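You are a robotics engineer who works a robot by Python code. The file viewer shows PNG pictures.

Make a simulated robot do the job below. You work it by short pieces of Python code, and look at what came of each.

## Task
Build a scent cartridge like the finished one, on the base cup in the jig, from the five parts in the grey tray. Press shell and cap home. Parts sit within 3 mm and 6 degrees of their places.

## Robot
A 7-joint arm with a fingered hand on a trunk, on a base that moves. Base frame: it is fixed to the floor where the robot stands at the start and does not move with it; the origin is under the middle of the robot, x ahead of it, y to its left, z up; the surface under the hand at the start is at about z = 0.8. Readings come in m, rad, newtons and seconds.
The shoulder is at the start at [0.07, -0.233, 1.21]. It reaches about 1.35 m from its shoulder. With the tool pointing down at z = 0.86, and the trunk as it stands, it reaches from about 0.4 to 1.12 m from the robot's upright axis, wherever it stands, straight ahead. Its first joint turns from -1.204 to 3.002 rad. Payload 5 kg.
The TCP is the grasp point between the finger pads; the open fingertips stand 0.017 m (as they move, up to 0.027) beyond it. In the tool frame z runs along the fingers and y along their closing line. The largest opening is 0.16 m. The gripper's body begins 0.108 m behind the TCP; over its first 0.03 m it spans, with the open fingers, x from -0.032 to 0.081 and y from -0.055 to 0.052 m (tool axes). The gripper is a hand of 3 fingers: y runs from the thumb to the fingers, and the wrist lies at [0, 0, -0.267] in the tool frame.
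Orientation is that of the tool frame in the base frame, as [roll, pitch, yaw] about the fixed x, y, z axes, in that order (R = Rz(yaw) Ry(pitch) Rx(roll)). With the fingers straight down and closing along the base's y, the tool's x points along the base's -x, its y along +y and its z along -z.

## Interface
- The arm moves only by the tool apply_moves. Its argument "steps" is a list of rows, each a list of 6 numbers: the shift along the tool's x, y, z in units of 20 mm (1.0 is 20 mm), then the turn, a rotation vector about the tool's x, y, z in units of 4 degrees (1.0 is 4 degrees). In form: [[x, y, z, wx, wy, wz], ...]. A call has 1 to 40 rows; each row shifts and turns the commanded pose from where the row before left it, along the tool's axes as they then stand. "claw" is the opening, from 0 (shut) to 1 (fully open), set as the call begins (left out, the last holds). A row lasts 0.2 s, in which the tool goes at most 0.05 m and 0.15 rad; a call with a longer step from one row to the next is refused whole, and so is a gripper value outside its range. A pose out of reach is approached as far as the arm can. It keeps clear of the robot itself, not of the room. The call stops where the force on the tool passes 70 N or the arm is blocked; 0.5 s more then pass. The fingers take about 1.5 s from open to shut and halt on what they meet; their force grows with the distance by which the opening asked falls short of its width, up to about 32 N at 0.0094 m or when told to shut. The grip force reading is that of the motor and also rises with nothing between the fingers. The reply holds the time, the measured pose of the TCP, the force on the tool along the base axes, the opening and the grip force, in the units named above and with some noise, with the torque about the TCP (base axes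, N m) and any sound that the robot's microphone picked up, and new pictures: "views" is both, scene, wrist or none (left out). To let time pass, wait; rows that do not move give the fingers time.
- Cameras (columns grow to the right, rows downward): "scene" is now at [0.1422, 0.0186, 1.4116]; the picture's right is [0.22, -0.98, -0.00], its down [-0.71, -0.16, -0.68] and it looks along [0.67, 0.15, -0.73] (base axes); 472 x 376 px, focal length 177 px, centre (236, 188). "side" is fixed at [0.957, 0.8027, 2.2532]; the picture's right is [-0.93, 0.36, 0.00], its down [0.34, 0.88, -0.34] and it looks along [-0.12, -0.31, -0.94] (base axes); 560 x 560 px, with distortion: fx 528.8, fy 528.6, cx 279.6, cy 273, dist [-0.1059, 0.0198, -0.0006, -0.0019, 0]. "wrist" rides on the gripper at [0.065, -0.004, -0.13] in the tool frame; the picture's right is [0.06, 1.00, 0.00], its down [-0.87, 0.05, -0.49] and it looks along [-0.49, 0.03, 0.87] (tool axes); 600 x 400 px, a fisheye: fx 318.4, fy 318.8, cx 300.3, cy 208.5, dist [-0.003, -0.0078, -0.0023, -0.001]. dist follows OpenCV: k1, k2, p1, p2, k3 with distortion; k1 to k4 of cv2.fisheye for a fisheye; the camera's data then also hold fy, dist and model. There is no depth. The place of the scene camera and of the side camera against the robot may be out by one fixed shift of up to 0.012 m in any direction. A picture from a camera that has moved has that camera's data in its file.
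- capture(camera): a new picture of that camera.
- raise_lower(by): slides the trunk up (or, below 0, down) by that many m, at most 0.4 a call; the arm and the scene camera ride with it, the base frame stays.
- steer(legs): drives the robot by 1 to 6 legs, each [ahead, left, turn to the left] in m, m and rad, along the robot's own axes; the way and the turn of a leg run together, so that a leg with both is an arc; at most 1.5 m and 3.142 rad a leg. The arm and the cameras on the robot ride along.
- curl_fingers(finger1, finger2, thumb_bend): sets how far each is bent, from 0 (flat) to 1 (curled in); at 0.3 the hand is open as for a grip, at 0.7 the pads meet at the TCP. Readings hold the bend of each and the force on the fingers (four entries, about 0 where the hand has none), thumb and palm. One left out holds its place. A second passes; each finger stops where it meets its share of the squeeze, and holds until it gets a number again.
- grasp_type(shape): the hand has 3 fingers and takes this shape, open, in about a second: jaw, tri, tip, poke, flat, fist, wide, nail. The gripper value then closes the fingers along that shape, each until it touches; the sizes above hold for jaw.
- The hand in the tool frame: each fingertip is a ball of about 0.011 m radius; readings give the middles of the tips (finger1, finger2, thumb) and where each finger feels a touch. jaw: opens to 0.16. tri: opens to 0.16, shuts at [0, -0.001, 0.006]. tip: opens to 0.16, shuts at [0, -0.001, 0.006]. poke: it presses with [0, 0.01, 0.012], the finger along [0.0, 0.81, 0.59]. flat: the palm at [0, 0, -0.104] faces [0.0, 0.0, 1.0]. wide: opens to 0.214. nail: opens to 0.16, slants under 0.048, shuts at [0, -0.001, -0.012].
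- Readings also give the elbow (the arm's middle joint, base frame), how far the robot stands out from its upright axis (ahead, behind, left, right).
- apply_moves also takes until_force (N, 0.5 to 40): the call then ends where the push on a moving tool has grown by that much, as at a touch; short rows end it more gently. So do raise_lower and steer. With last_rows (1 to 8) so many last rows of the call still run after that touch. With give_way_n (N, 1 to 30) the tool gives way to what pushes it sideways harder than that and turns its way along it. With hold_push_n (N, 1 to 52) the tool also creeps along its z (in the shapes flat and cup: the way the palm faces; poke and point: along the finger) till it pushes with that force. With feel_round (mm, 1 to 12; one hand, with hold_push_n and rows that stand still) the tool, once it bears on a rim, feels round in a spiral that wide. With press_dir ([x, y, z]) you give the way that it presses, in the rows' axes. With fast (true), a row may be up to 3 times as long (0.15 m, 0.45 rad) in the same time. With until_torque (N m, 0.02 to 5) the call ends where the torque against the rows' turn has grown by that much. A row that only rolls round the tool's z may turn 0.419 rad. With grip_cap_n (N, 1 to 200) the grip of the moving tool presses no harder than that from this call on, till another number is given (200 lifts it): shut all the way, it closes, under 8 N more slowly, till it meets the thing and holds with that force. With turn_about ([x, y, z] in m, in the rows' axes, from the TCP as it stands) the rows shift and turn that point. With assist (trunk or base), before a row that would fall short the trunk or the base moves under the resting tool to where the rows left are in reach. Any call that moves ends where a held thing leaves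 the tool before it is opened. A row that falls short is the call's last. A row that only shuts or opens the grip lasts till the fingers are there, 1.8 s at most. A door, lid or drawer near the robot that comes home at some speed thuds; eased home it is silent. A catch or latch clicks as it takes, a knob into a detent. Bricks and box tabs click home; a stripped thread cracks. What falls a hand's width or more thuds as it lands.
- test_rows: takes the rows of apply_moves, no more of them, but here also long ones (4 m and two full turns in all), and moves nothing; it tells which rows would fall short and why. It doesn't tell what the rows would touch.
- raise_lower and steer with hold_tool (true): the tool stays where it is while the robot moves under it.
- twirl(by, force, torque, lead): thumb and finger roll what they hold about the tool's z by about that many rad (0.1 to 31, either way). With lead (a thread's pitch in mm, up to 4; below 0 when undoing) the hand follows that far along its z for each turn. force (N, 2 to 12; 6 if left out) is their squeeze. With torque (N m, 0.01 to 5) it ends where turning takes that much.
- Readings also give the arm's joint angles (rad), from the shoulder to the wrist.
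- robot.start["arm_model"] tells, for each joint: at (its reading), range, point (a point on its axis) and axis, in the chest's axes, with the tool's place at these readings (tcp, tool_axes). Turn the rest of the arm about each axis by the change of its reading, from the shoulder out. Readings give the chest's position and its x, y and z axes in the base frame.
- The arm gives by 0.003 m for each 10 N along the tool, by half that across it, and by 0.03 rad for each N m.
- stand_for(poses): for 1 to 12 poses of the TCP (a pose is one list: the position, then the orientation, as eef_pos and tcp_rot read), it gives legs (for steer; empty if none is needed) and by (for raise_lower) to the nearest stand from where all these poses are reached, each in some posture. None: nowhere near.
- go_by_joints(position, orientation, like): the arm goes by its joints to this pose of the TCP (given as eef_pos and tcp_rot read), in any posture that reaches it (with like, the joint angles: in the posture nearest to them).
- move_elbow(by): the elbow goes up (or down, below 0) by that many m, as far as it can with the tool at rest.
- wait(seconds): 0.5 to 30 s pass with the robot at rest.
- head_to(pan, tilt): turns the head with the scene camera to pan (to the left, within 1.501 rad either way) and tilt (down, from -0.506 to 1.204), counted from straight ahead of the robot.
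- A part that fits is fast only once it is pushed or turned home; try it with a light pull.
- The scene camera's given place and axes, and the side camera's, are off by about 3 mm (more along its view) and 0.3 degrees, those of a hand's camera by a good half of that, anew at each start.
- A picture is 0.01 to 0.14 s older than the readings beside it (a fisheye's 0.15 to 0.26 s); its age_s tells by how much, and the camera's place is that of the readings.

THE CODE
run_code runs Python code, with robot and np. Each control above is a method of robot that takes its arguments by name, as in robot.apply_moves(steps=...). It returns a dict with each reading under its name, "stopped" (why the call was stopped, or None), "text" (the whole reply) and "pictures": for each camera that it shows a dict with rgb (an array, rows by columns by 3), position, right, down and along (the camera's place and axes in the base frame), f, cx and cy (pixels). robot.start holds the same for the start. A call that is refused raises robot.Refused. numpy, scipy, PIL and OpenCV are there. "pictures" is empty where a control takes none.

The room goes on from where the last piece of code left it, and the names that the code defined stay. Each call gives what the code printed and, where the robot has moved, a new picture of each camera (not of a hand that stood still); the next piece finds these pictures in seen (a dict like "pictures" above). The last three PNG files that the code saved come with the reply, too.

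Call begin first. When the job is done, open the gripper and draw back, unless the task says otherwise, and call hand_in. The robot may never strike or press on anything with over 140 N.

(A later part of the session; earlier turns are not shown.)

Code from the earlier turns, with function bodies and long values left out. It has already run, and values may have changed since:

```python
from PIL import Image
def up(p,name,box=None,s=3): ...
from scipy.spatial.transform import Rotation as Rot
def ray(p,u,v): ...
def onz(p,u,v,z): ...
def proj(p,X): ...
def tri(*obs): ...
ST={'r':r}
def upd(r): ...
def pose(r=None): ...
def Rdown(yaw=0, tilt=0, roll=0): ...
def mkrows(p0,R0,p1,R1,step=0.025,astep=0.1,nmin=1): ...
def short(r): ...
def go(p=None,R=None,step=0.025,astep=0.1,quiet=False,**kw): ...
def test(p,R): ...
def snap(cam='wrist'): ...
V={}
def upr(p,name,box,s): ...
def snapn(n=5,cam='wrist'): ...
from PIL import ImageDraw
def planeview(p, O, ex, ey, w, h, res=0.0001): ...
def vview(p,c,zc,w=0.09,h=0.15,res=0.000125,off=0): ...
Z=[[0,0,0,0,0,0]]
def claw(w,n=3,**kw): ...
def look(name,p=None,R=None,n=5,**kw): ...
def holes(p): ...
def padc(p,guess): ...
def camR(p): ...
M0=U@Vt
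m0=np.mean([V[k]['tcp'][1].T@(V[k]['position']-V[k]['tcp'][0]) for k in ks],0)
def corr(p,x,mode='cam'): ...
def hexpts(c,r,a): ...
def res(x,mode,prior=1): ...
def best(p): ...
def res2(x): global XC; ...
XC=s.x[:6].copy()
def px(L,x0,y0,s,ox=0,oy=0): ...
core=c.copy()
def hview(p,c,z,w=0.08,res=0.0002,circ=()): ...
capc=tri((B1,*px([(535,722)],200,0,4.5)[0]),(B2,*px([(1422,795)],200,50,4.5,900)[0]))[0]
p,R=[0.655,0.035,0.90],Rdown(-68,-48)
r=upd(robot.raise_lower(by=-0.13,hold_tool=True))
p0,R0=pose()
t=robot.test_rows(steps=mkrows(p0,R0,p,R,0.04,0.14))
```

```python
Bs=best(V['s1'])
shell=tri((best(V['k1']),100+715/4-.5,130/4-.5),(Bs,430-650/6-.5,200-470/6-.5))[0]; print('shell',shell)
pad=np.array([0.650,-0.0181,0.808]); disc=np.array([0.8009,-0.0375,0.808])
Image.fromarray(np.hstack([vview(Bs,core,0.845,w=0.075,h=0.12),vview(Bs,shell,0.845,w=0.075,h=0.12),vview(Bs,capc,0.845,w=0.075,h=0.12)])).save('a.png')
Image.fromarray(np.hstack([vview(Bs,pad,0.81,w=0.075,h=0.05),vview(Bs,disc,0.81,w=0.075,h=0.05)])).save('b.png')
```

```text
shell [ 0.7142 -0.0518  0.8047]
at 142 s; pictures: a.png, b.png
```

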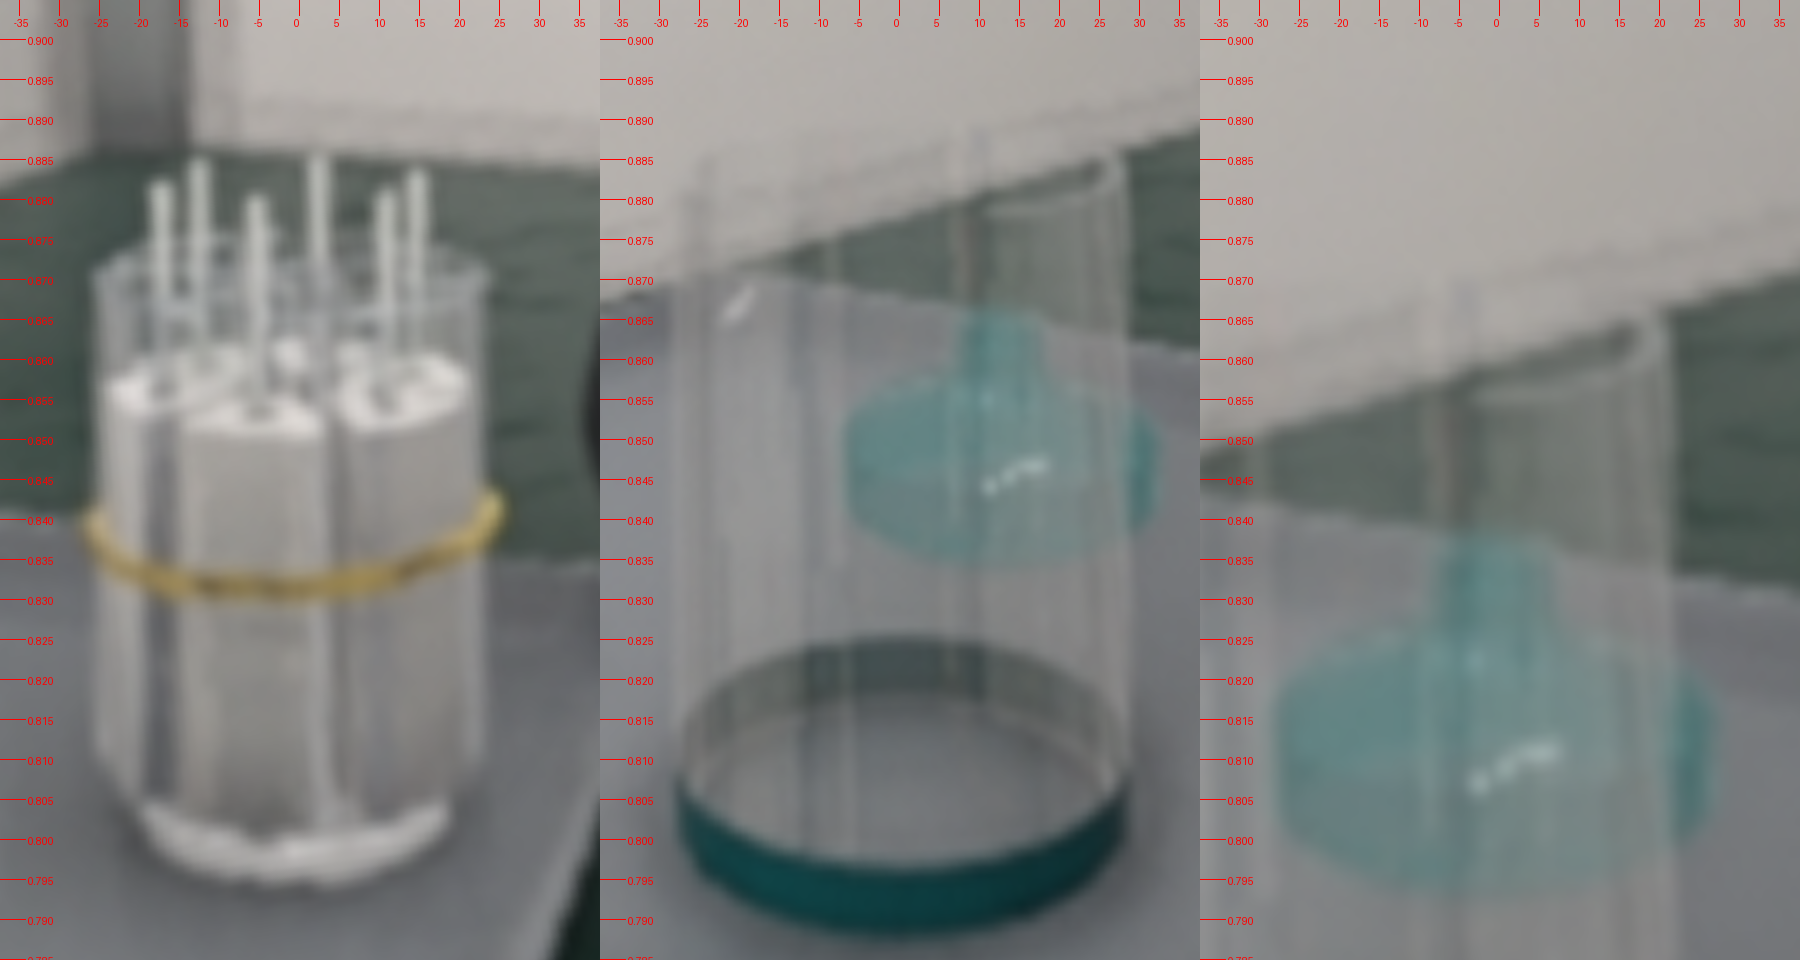

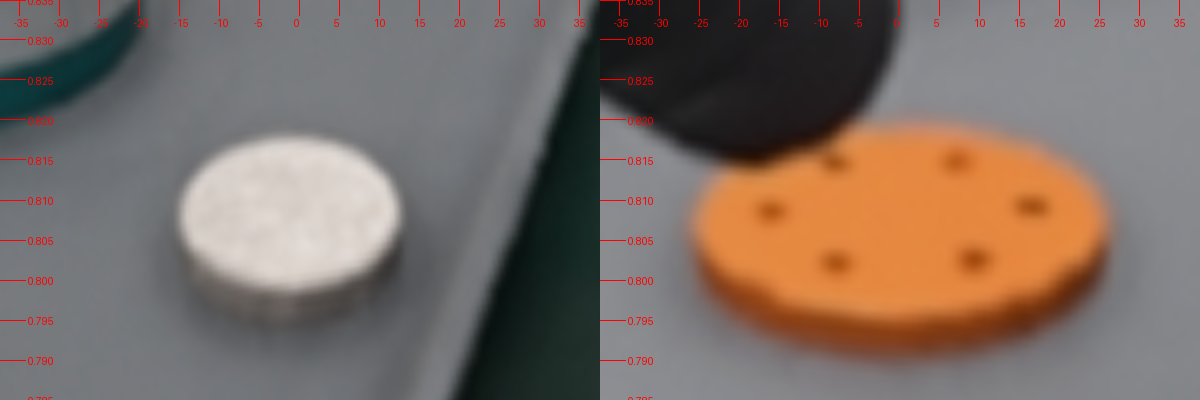

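```python
go([0.65,0.06,1.0],Rdown(-60,-15))
go([0.60,0.25,1.0],Rdown(-12,0))
look('c2',[0.64,0.43,0.90],Rdown(-12,0)); print(ST['r']['joint angles'],ST['r']['elbow'])
look('c3',[0.585,0.44,0.885],Rdown(-12,0))
up(np.hstack([V['c2']['rgb'][0:200,230:430],V['c3']['rgb'][50:250,230:430]]),'a.png',None,4.5)
for p,R in [([0.56,0.38,0.88],Rdown(50,-40)),([0.54,0.43,0.88],Rdown(0,-40))]: test(p,R)
```

```text
t143.4 pos [0.6483, 0.0616, 1.0016] rot [-3.141, 0.259, 2.092] F [-0.6, 0.1, -0.6] T [0.05, -0.06, 0.01] w 0.1073 ff 0.0 stop None
t145.7 pos [0.6003, 0.2488, 0.9998] rot [3.141, 0.001, 2.929] F [0.2, 0.0, 1.0] T [-0.03, 0.03, 0.0] w 0.1073 ff 0.0 stop None
t148.0 pos [0.6409, 0.4298, 0.8988] rot [-3.138, 0.001, 2.931] F [-0.1, -0.2, 0.0] T [0.02, -0.01, -0.01] w 0.1073 ff 0.0 stop None
[2.293, 0.134, -2.014, 1.998, -0.974, 0.517, 2.049] [0.5397, 0.0421, 1.4395]
t149.9 pos [0.5849, 0.4416, 0.8852] rot [-3.139, 0.002, 2.93] F [-0.4, -0.2, 0.3] T [-0.01, -0.02, 0.01] w 0.1073 ff 0.1 stop None
would fall short: row 9, 10 (row 9: joint 4 at its end (1 is at the shoulder); short by 0.007 m and 0.122 rad; the last pose is in reach with the trunk moved by -0.2 m; with assist the robot looks for a place from which the rows are in reach)
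fingertips at the last pose, as now bent (base frame): [[0.505, 0.416, 0.863], [0.52, 0.433, 0.883], [0.612, 0.339, 0.875]]
every row is in reach
fingertips at the last pose, as now bent (base frame): [[0.532, 0.494, 0.863], [0.555, 0.494, 0.883], [0.542, 0.362, 0.875]]
at 151 s; pictures: scene, wrist, side, a.png
```

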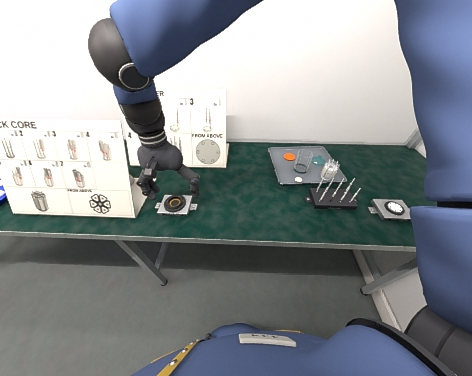

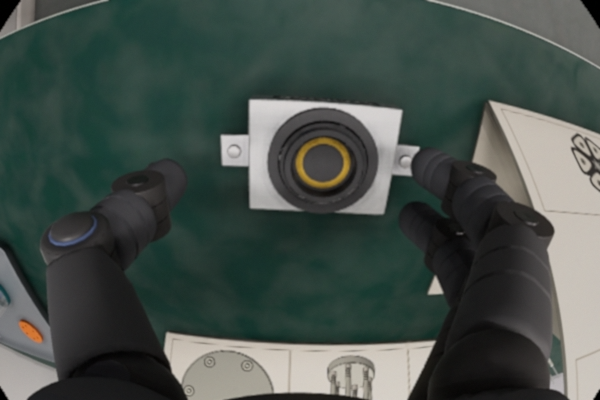

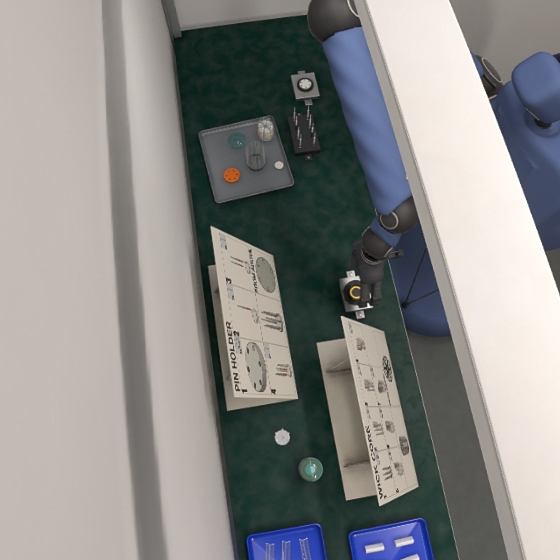

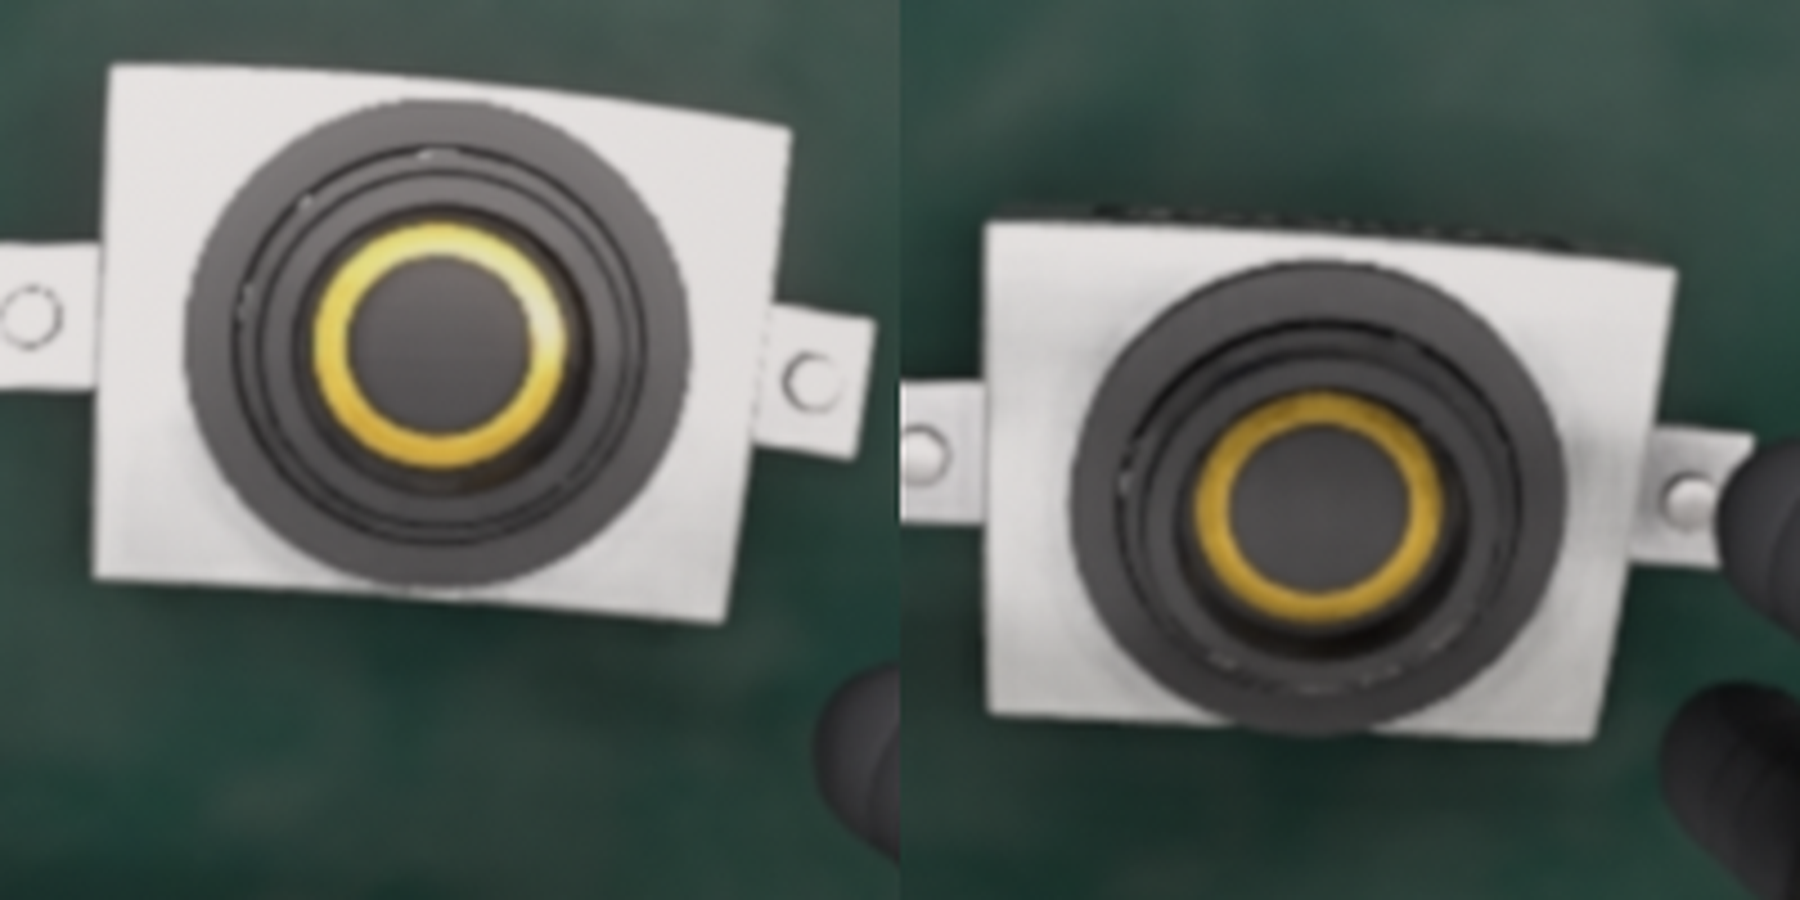

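```python
look('c4',[0.55,0.44,0.885],Rdown(-8,-38),step=0.015,astep=0.07); print(ST['r']['joint angles'],ST['r']['elbow'])
def gam(im,g=0.55): return (255*(im/255.)**g).astype(np.uint8)
q=dict(V['c4']); q['rgb']=gam(q['rgb']); upr(q,'a.png',(220,30,420,180),8)
```

```text
t153.5 pos [0.5483, 0.4394, 0.8838] rot [3.139, 0.661, 3.005] F [-0.4, 0.1, -0.5] T [-0.02, -0.01, -0.01] w 0.1073 ff 0.0 stop None
[2.499, -0.211, -1.904, 2.391, -1.155, -0.03, 2.637] [0.4455, 0.2374, 1.5071]
at 155 s; pictures: scene, wrist, side, a.png
```

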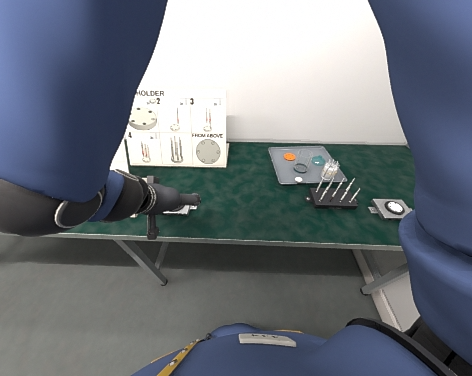

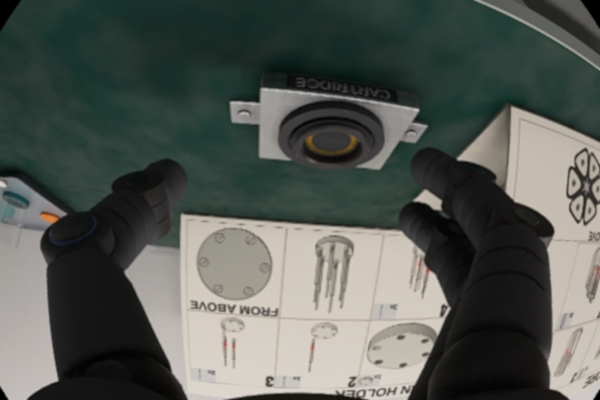

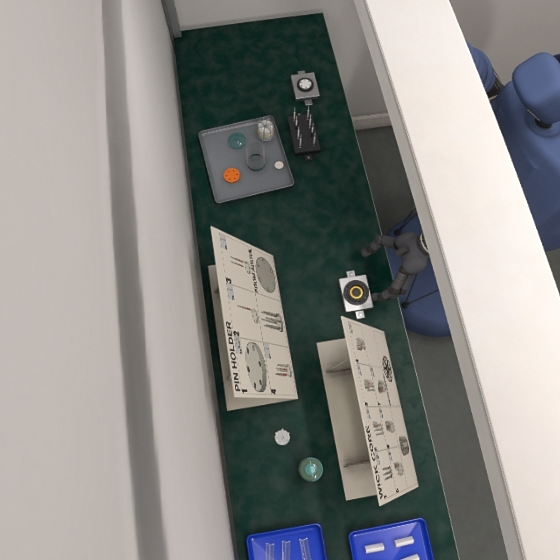

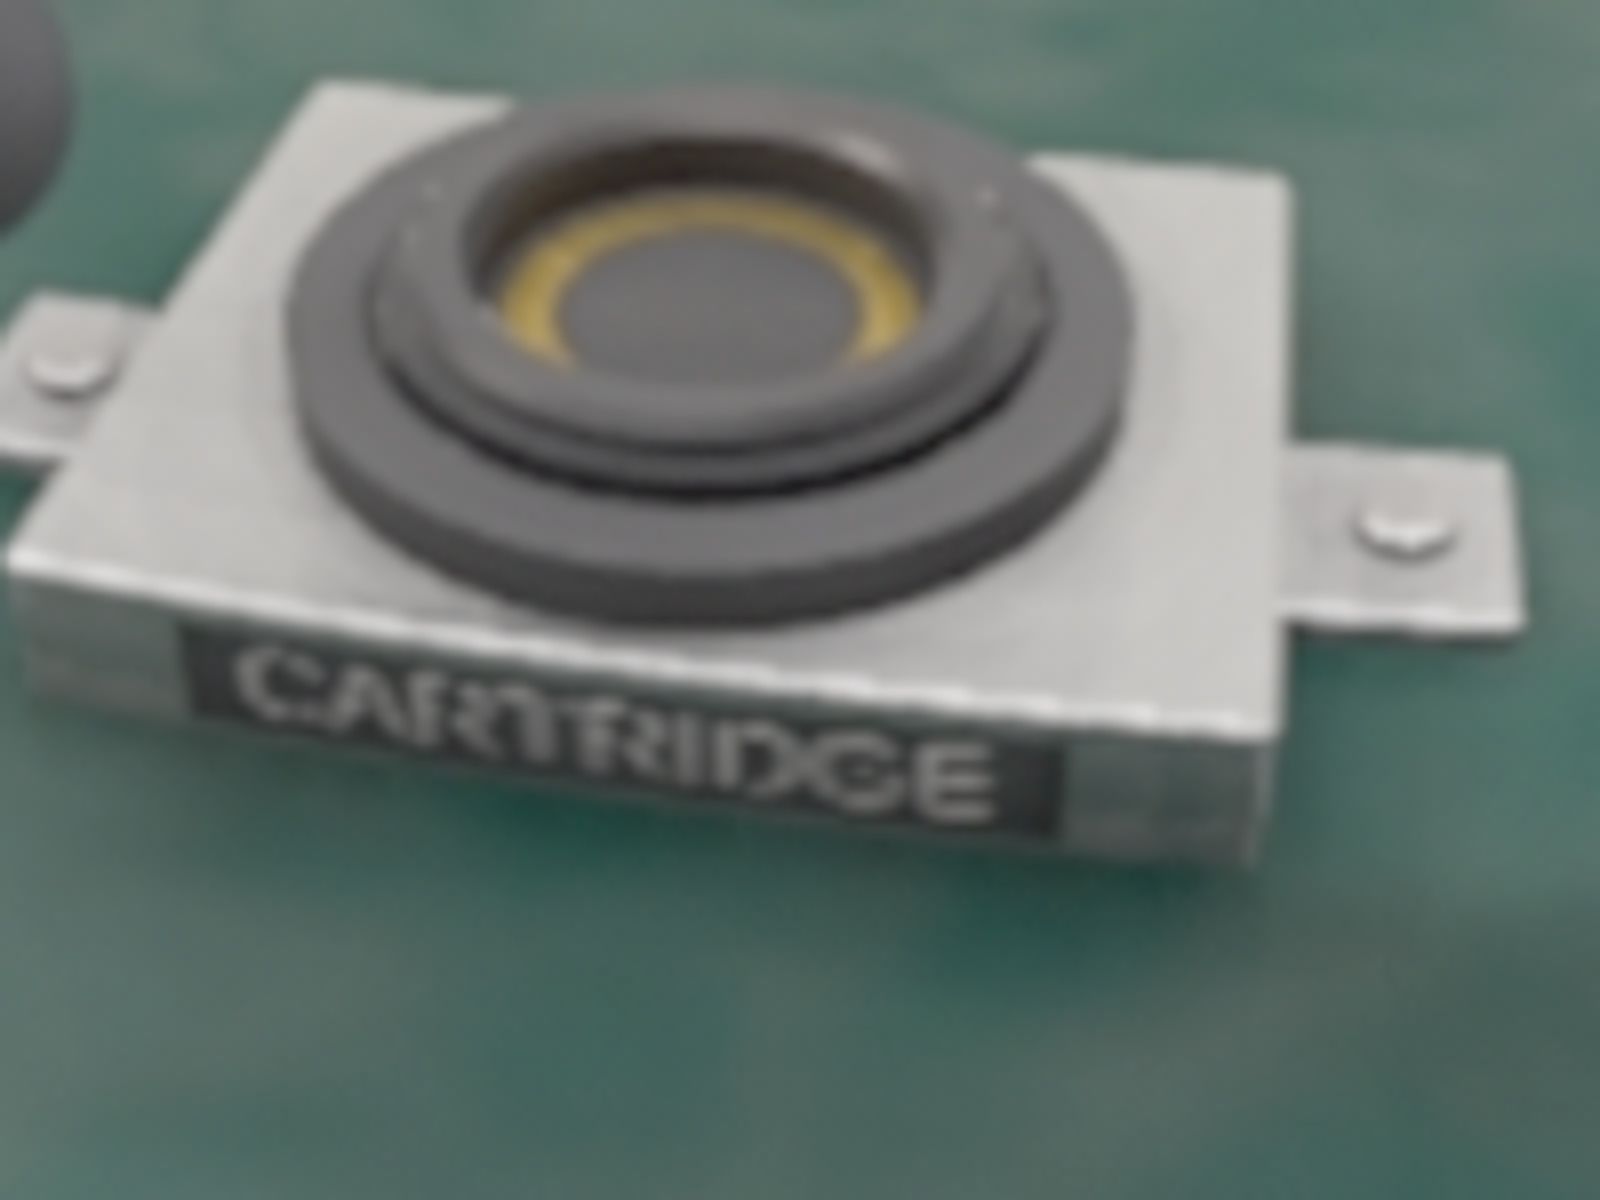

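```python
C2,C3,C4=best(V['c2']),best(V['c3']),best(V['c4'])
a2=px([(110,65),(792,130),(725,625),(93,578),(440,346)],230,0,4.5)
a3=px([(985,222),(1678,270),(1597,742),(987,712),(1320,508)],230,50,4.5,900)
a4=np.array([[420-X/8-.5,180-Y/8-.5] for X,Y in [(1283,735),(5,560),(320,80),(1290,175),(710,315)]])
J=[]
for i in range(5):
    X,e=tri((C2,*a2[i]),(C3,*a3[i]),(C4,*a4[i])); J.append(X); print(X,e)
J=np.array(J); print(J[:4].mean(0),np.linalg.norm(J[1]-J[0]),np.linalg.norm(J[2]-J[1]))
cup=J[4].copy()
q=dict(C4); q['rgb']=gam(q['rgb'])
q2=dict(C2); q2['rgb']=gam(q2['rgb'])
Image.fromarray(vview(q,cup,0.82,w=0.1,h=0.07,res=0.00007)).save('a.png')
Image.fromarray(hview(q2,cup,0.826,w=0.1,res=0.0001,circ=(0.02,0.025,0.03,0.035))).save('b.png')
```

```text
[0.5494 0.4143 0.8145] [0.0001, 0.0004, 0.0004]
[0.569  0.5123 0.8146] [0.0002, 0.0004, 0.0002]
[0.6469 0.4968 0.815 ] [0.0004, 0.0006, 0.0003]
[0.6267 0.3986 0.8153] [0.0002, 0.0001, 0.0002]
[0.5979 0.4555 0.8197] [0.0002, 0.0003, 0.0001]
[0.598  0.4555 0.8148] 0.09997552167411249 0.07942233639094566
at 155 s; pictures: a.png, b.png
```

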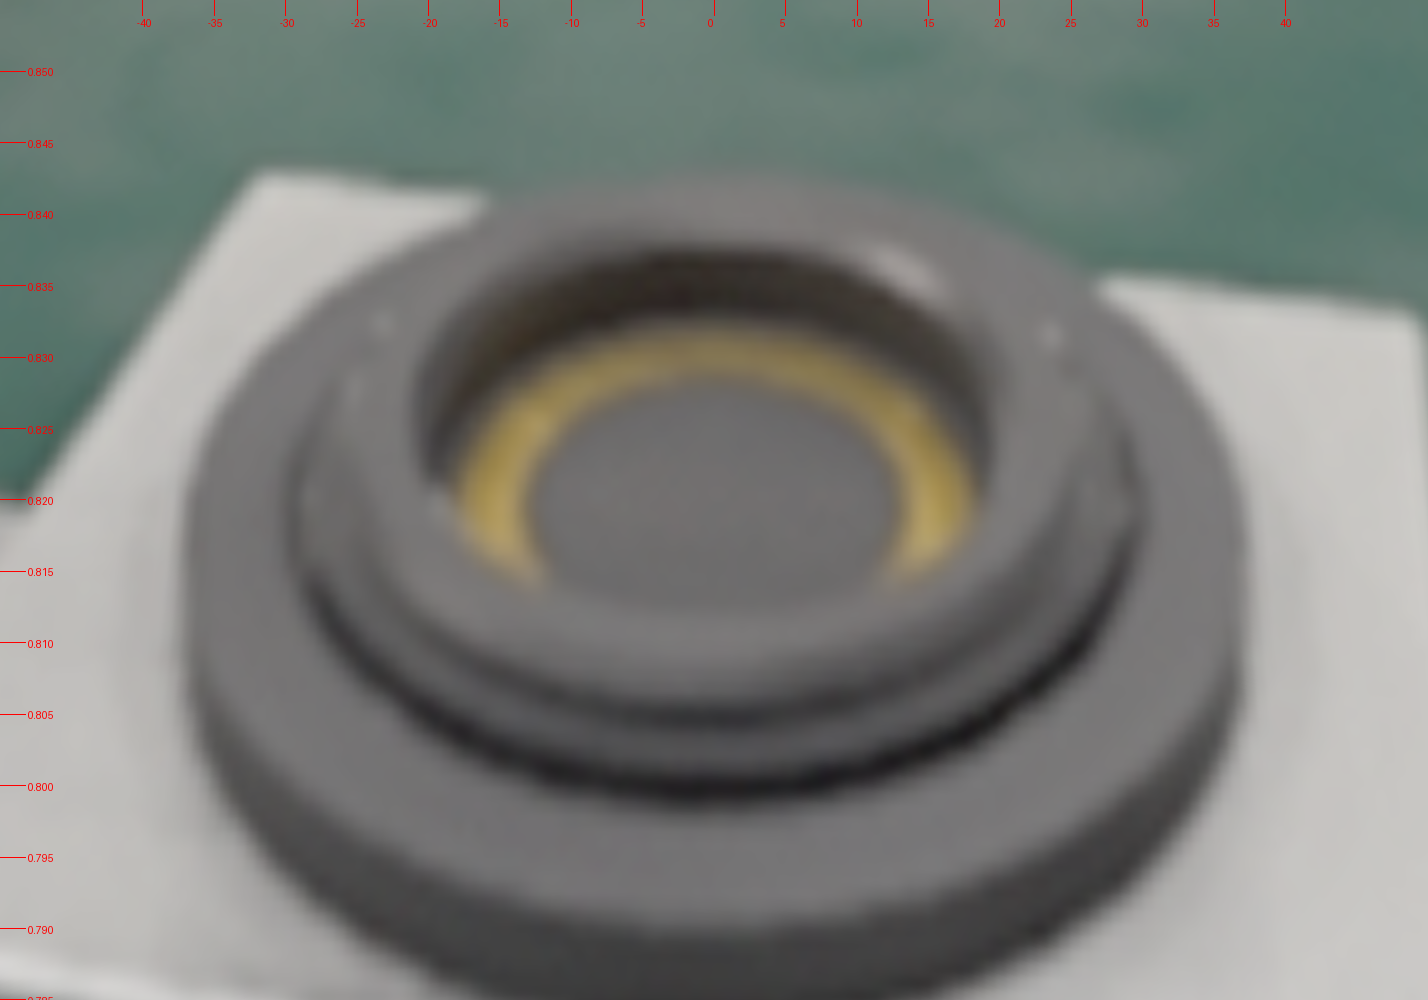

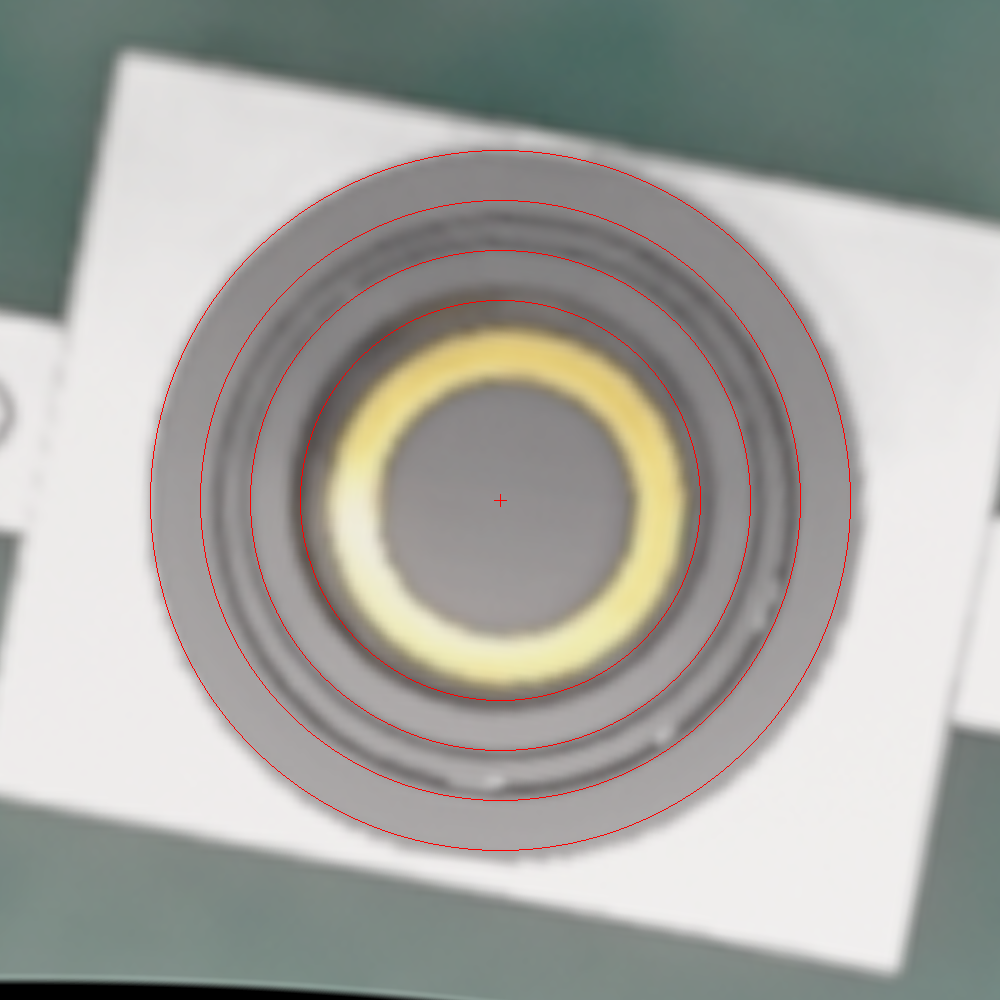

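```python
JIG=dict(c=np.array([0.598,0.4555,0.8148]),yaw=np.arctan2(*(J[3]-J[0]+J[2]-J[1])[[1,0]]))
print(np.degrees(JIG['yaw']))
go([0.56,0.40,0.96],Rdown(-10,0),step=0.015,astep=0.07)
go([0.60,0.1,1.0],Rdown(0,0))
claw(0.075)
look('r3',[0.65,-0.137,0.95],Rdown(11,0)); print(ST['r']['fingertips'],ST['r']['joint angles'])
K3,K7=best(V['k3']),best(V['k7'])
for uv in [(1262-1200,125),(1266-1200,163),(1305-1200,105),(1342-1200,106)]: print(uv,onz(K3,*uv,0.9),onz(K3,*uv,0.825))
print(tri((K3,110,125),(K7,487,901-800)))
up(V['r3'],'a.png',(100,0,500,300),4)
```

```text
-11.363963647867962
t157.6 pos [0.5607, 0.3997, 0.959] rot [3.14, 0.004, 2.959] F [0.0, 0.4, 0.2] T [0.02, 0.03, -0.03] w 0.1073 ff 0.0 stop None
t161.4 pos [0.5999, 0.1003, 1.0033] rot [-3.134, -0.004, 3.137] F [1.1, -0.6, 0.8] T [0.03, -0.03, -0.02] w 0.1073 ff 0.0 stop None
t165.5 pos [0.6529, -0.1367, 0.9503] rot [3.138, 0.001, -2.944] F [0.7, 0.2, 0.4] T [-0.02, -0.01, -0.02] w 0.0743 ff 0.0 stop None
[[0.0145, 0.0485, 0.0063], [-0.0146, 0.0473, 0.0061], [-0.0002, -0.0496, 0.0049]] [2.663, 0.967, -2.515, 2.056, -1.361, 0.487, 0.656]
(62, 125) [ 0.535  -0.0384  0.9   ] [ 0.4643 -0.0513  0.825 ]
(66, 163) [ 0.5286 -0.0704  0.9   ] [ 0.4555 -0.0954  0.825 ]
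(105, 105) [ 0.5826 -0.0299  0.9   ] [ 0.5299 -0.0396  0.825 ]
(142, 106) [ 0.6137 -0.0351  0.9   ] [ 0.5727 -0.0468  0.825 ]
(array([ 0.5686, -0.0483,  0.8841]), [0.0034, 0.0034])
at 166 s; pictures: scene, wrist, side, a.png
```

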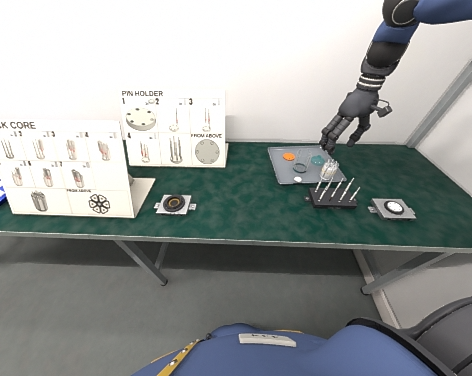

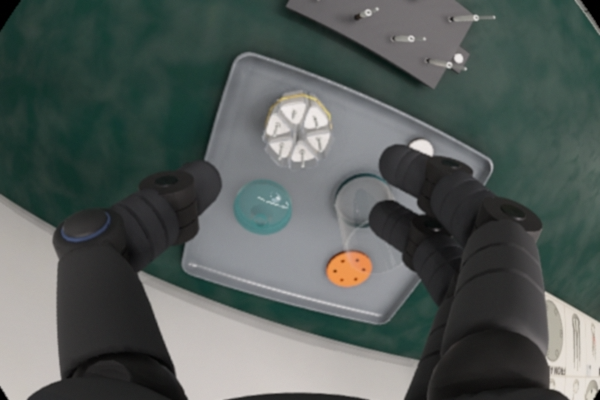

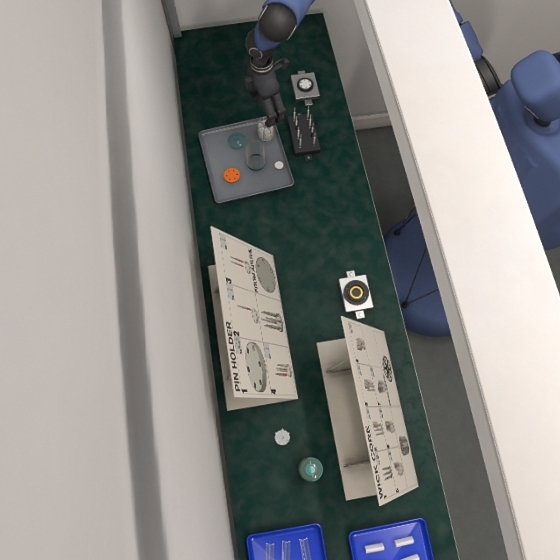

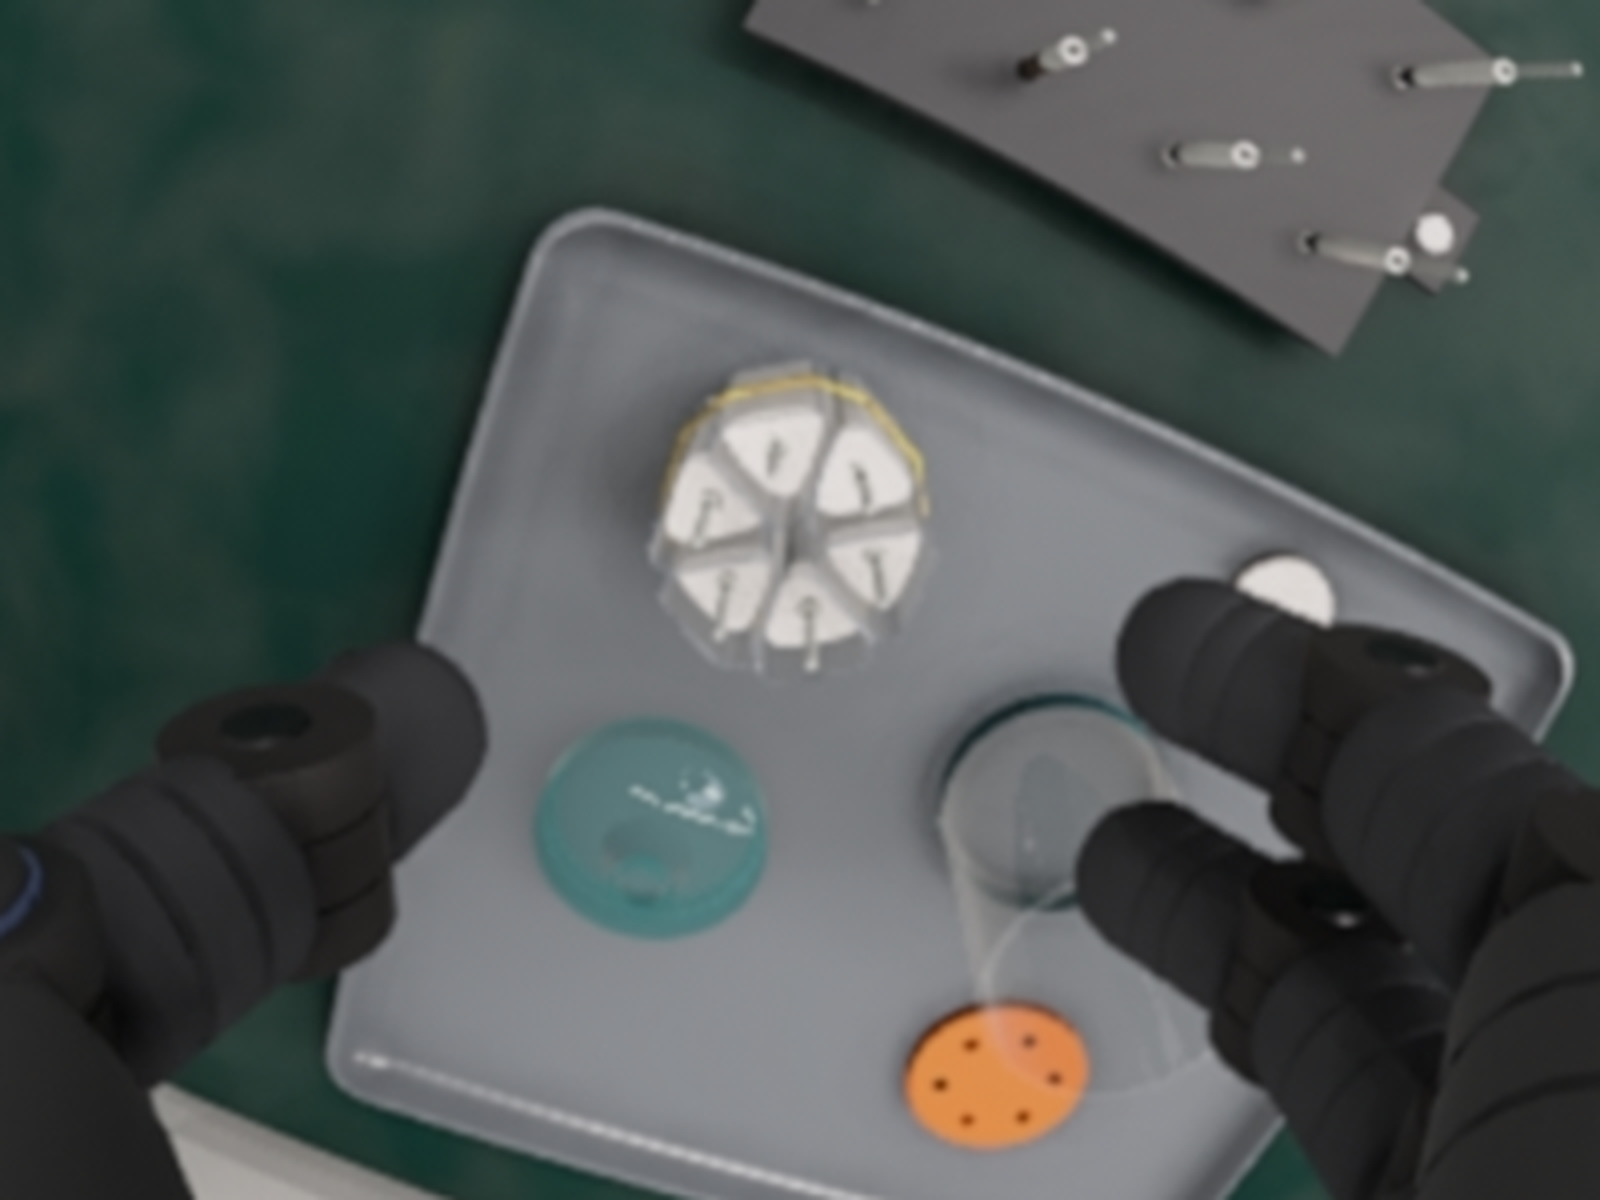

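```python
MR=M0@Rot.from_rotvec(XC[3:6]).as_matrix(); MP=m0+M0@XC[:3]
def toolcam(p):
    q=dict(p); q['position']=MP.copy(); q['right'],q['down'],q['along']=MR.T; return q
def toolpose(q):
    R=camR(q)@MR.T; return q['position']-R@MP,R
def rel(d=(0,0,0),w=(0,0,0),n=None,step=0.008,quiet=False,**kw):
    # d in base axes (m), w rotation vector in base axes (deg)
    p0,R0=pose(); R1=Rot.from_rotvec(np.radians(w)).as_matrix()@R0
    rows=mkrows(p0,R0,p0+np.array(d),R1,step,0.07,n or 1)
    r=upd(robot.apply_moves(steps=rows,**kw))
    if not quiet: print(short(r), [l for l in r['text'].split('\n') if 'sound' in l or 'heard' in l])
    return r
def circ(c,r,n=72,R=np.eye(3)):
    t=np.linspace(0,2*np.pi,n+1); return np.array(c)+r*np.stack([np.cos(t),np.sin(t),0*t],1)@R.T
def overlay(p,box,s,curves=(),pts=(),g=1.0,rot=False):
    im=Image.fromarray(gam(p['rgb'],g)).crop(box); im=im.resize((int(im.width*s),int(im.height*s)),Image.BICUBIC); D=ImageDraw.Draw(im)
    f=lambda X:(proj(p,X)+0.5-np.array(box[:2]))*s
    for X,col in curves: D.line([tuple(a) for a in f(X)],fill=col)
    for X,col in pts:
        for a in f(X): D.ellipse([a[0]-3,a[1]-3,a[0]+3,a[1]+3],outline=col)
    return im.rotate(180) if rot else im
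Rg=Rdown(26,0); pg=np.array([0.650,-0.137,0.905])-0.001*Rg[:,1]
go([pg[0],pg[1],0.95],Rg)
look('r4',pg,Rg,step=0.01)
B=best(V['r4']); print(toolpose(B)[0],Rot.from_matrix(Rg.T@toolpose(B)[1]).as_rotvec())
overlay(B,(180,60,420,260),5,pts=[(hexpts([0.650,-0.137,0.856],0.016,np.radians(26)),'red'),(hexpts([0.650,-0.137,0.883],0.016,np.radians(26)),'blue')]).save('a.png')
```

```text
t167.4 pos [0.65, -0.1368, 0.9485] rot [3.141, 0.004, -2.685] F [0.6, -0.2, 0.4] T [-0.01, 0.02, -0.03] w 0.0743 ff 0.0 stop None
t168.9 pos [0.6507, -0.1379, 0.9045] rot [3.141, 0.001, -2.689] F [-0.2, 0.3, -0.5] T [-0.01, 0.02, -0.02] w 0.0743 ff 0.1 stop None
[ 0.6502 -0.1377  0.9051] [-0.0009 -0.0009  0.0004]
at 170 s; pictures: scene, wrist, side, a.png
```

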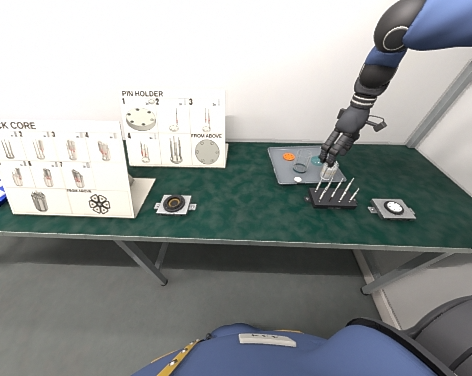

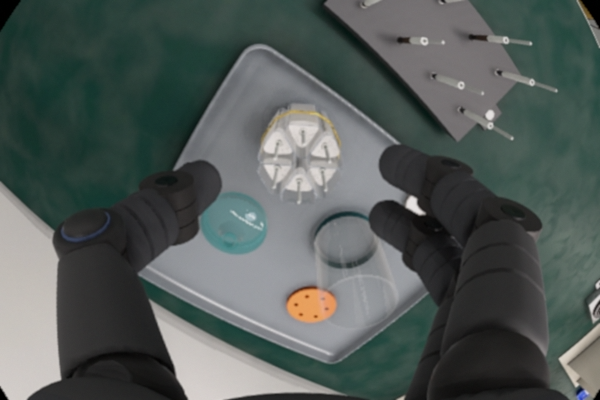

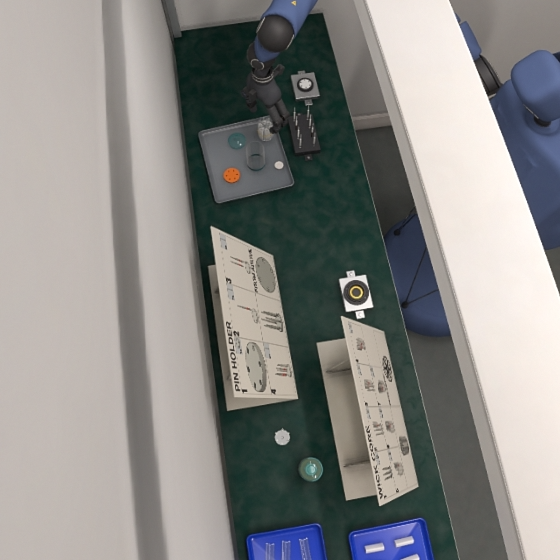

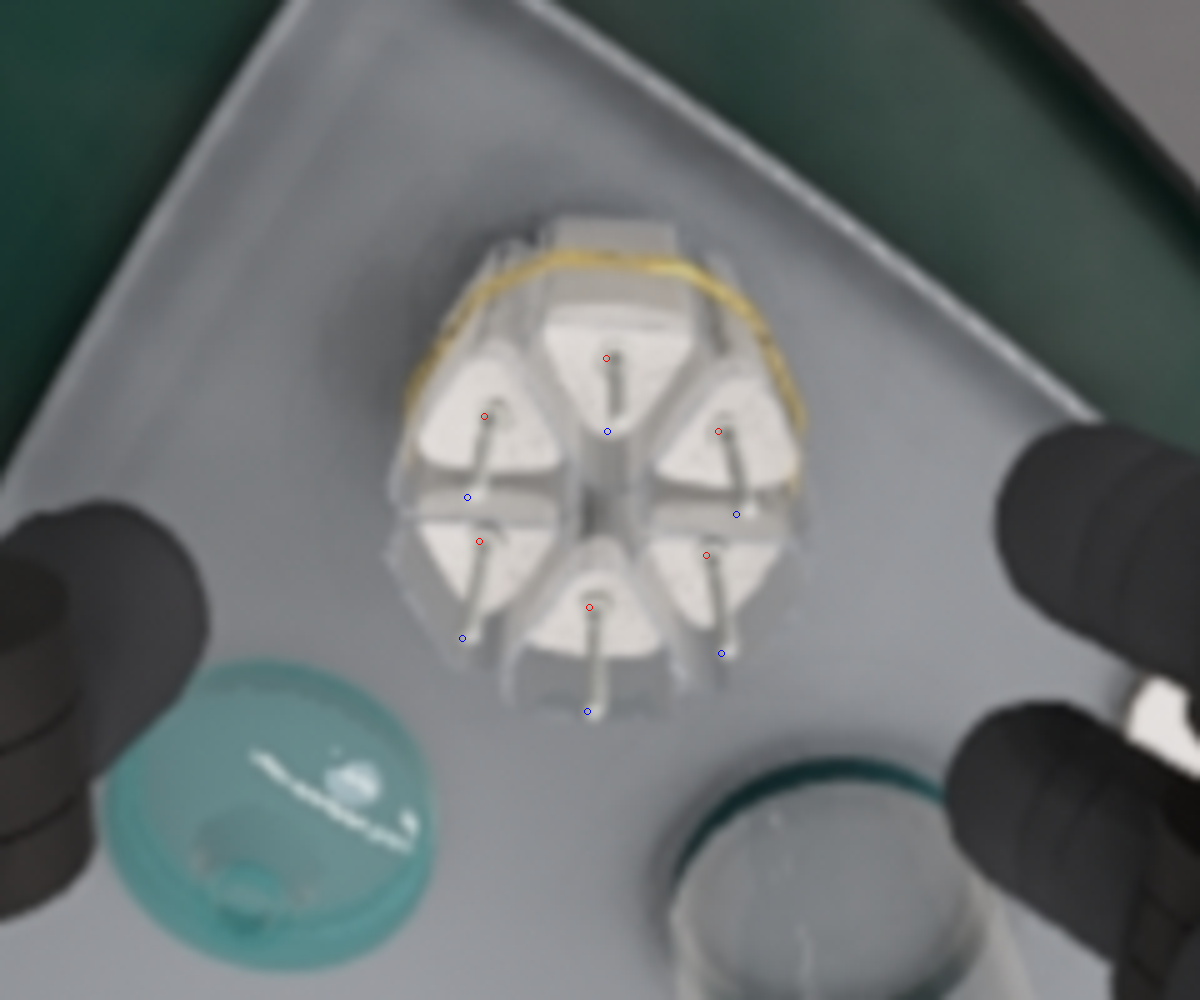

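```python
rel(np.array([0,0,-0.043])+0.001*Rg[:,1],until_force=5)
look('r5')
r=upd(robot.apply_moves(steps=Z*3,claw=0.06/0.16))
r=upd(robot.apply_moves(steps=Z*5,claw=0,grip_cap_n=7)); print(r['text'])
look('r6')
Image.fromarray(np.hstack([np.array(overlay(V[k],(200,100,400,300),4.5)) for k in ['r5','r6']])).save('a.png')
```

```text
t172.0 pos [0.6506, -0.1379, 0.8623] rot [3.141, 0.001, -2.689] F [0.0, -0.4, 0.0] T [0.02, 0.0, 0.01] w 0.0743 ff 0.0 stop None []
time_s: 176.3
eef_pos: [0.6505, -0.1378, 0.8626]
tcp_rot: [3.141, 0.001, -2.689]
force: [-0.1, 0.0, 0.4]
mean force: [-0.19, 0.12, 0.18]
ft_torque: [0.01, -0.02, 0.02]
width: 0.0384
finger_force: 7.3
shape: jaw
bend: [0.6, 0.6, 0.6]
finger forces: [2.9, 3.8, 0.0, 0.1, 7.2, 0.1]
fingertips: [[0.0152, 0.0297, 0.0073], [-0.0145, 0.0308, 0.0058], [-0.0002, -0.0313, 0.0048]]
touch: [[0.0113, 0.0217, 0.0064], [-0.0107, 0.0229, 0.0056], [0.0006, -0.0216, 0.005]]
joint angles: [2.512, 1.04, -2.475, 2.1, -1.319, 0.339, 0.433]
elbow: [0.3078, -0.3864, 1.309]
joints allow a turn about the tool's z of: [2.443, -3.316]
trunk travel left (down, up): [-0.47, 0.47]
robot x, y, heading: [0.0431, 0.3201, -0.01]
stands out: [0.674, 0.28, 0.28, 0.813]
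chest position: [0.0456, 0.3172, 1.0794]
chest axes: [[0.9999, -0.0117, -0.0032], [0.0117, 0.9999, 0.0053], [0.0031, -0.0053, 1.0]]
head pan, tilt: [-0.148, 0.798]
at 177 s; pictures: scene, wrist, side, a.png
```

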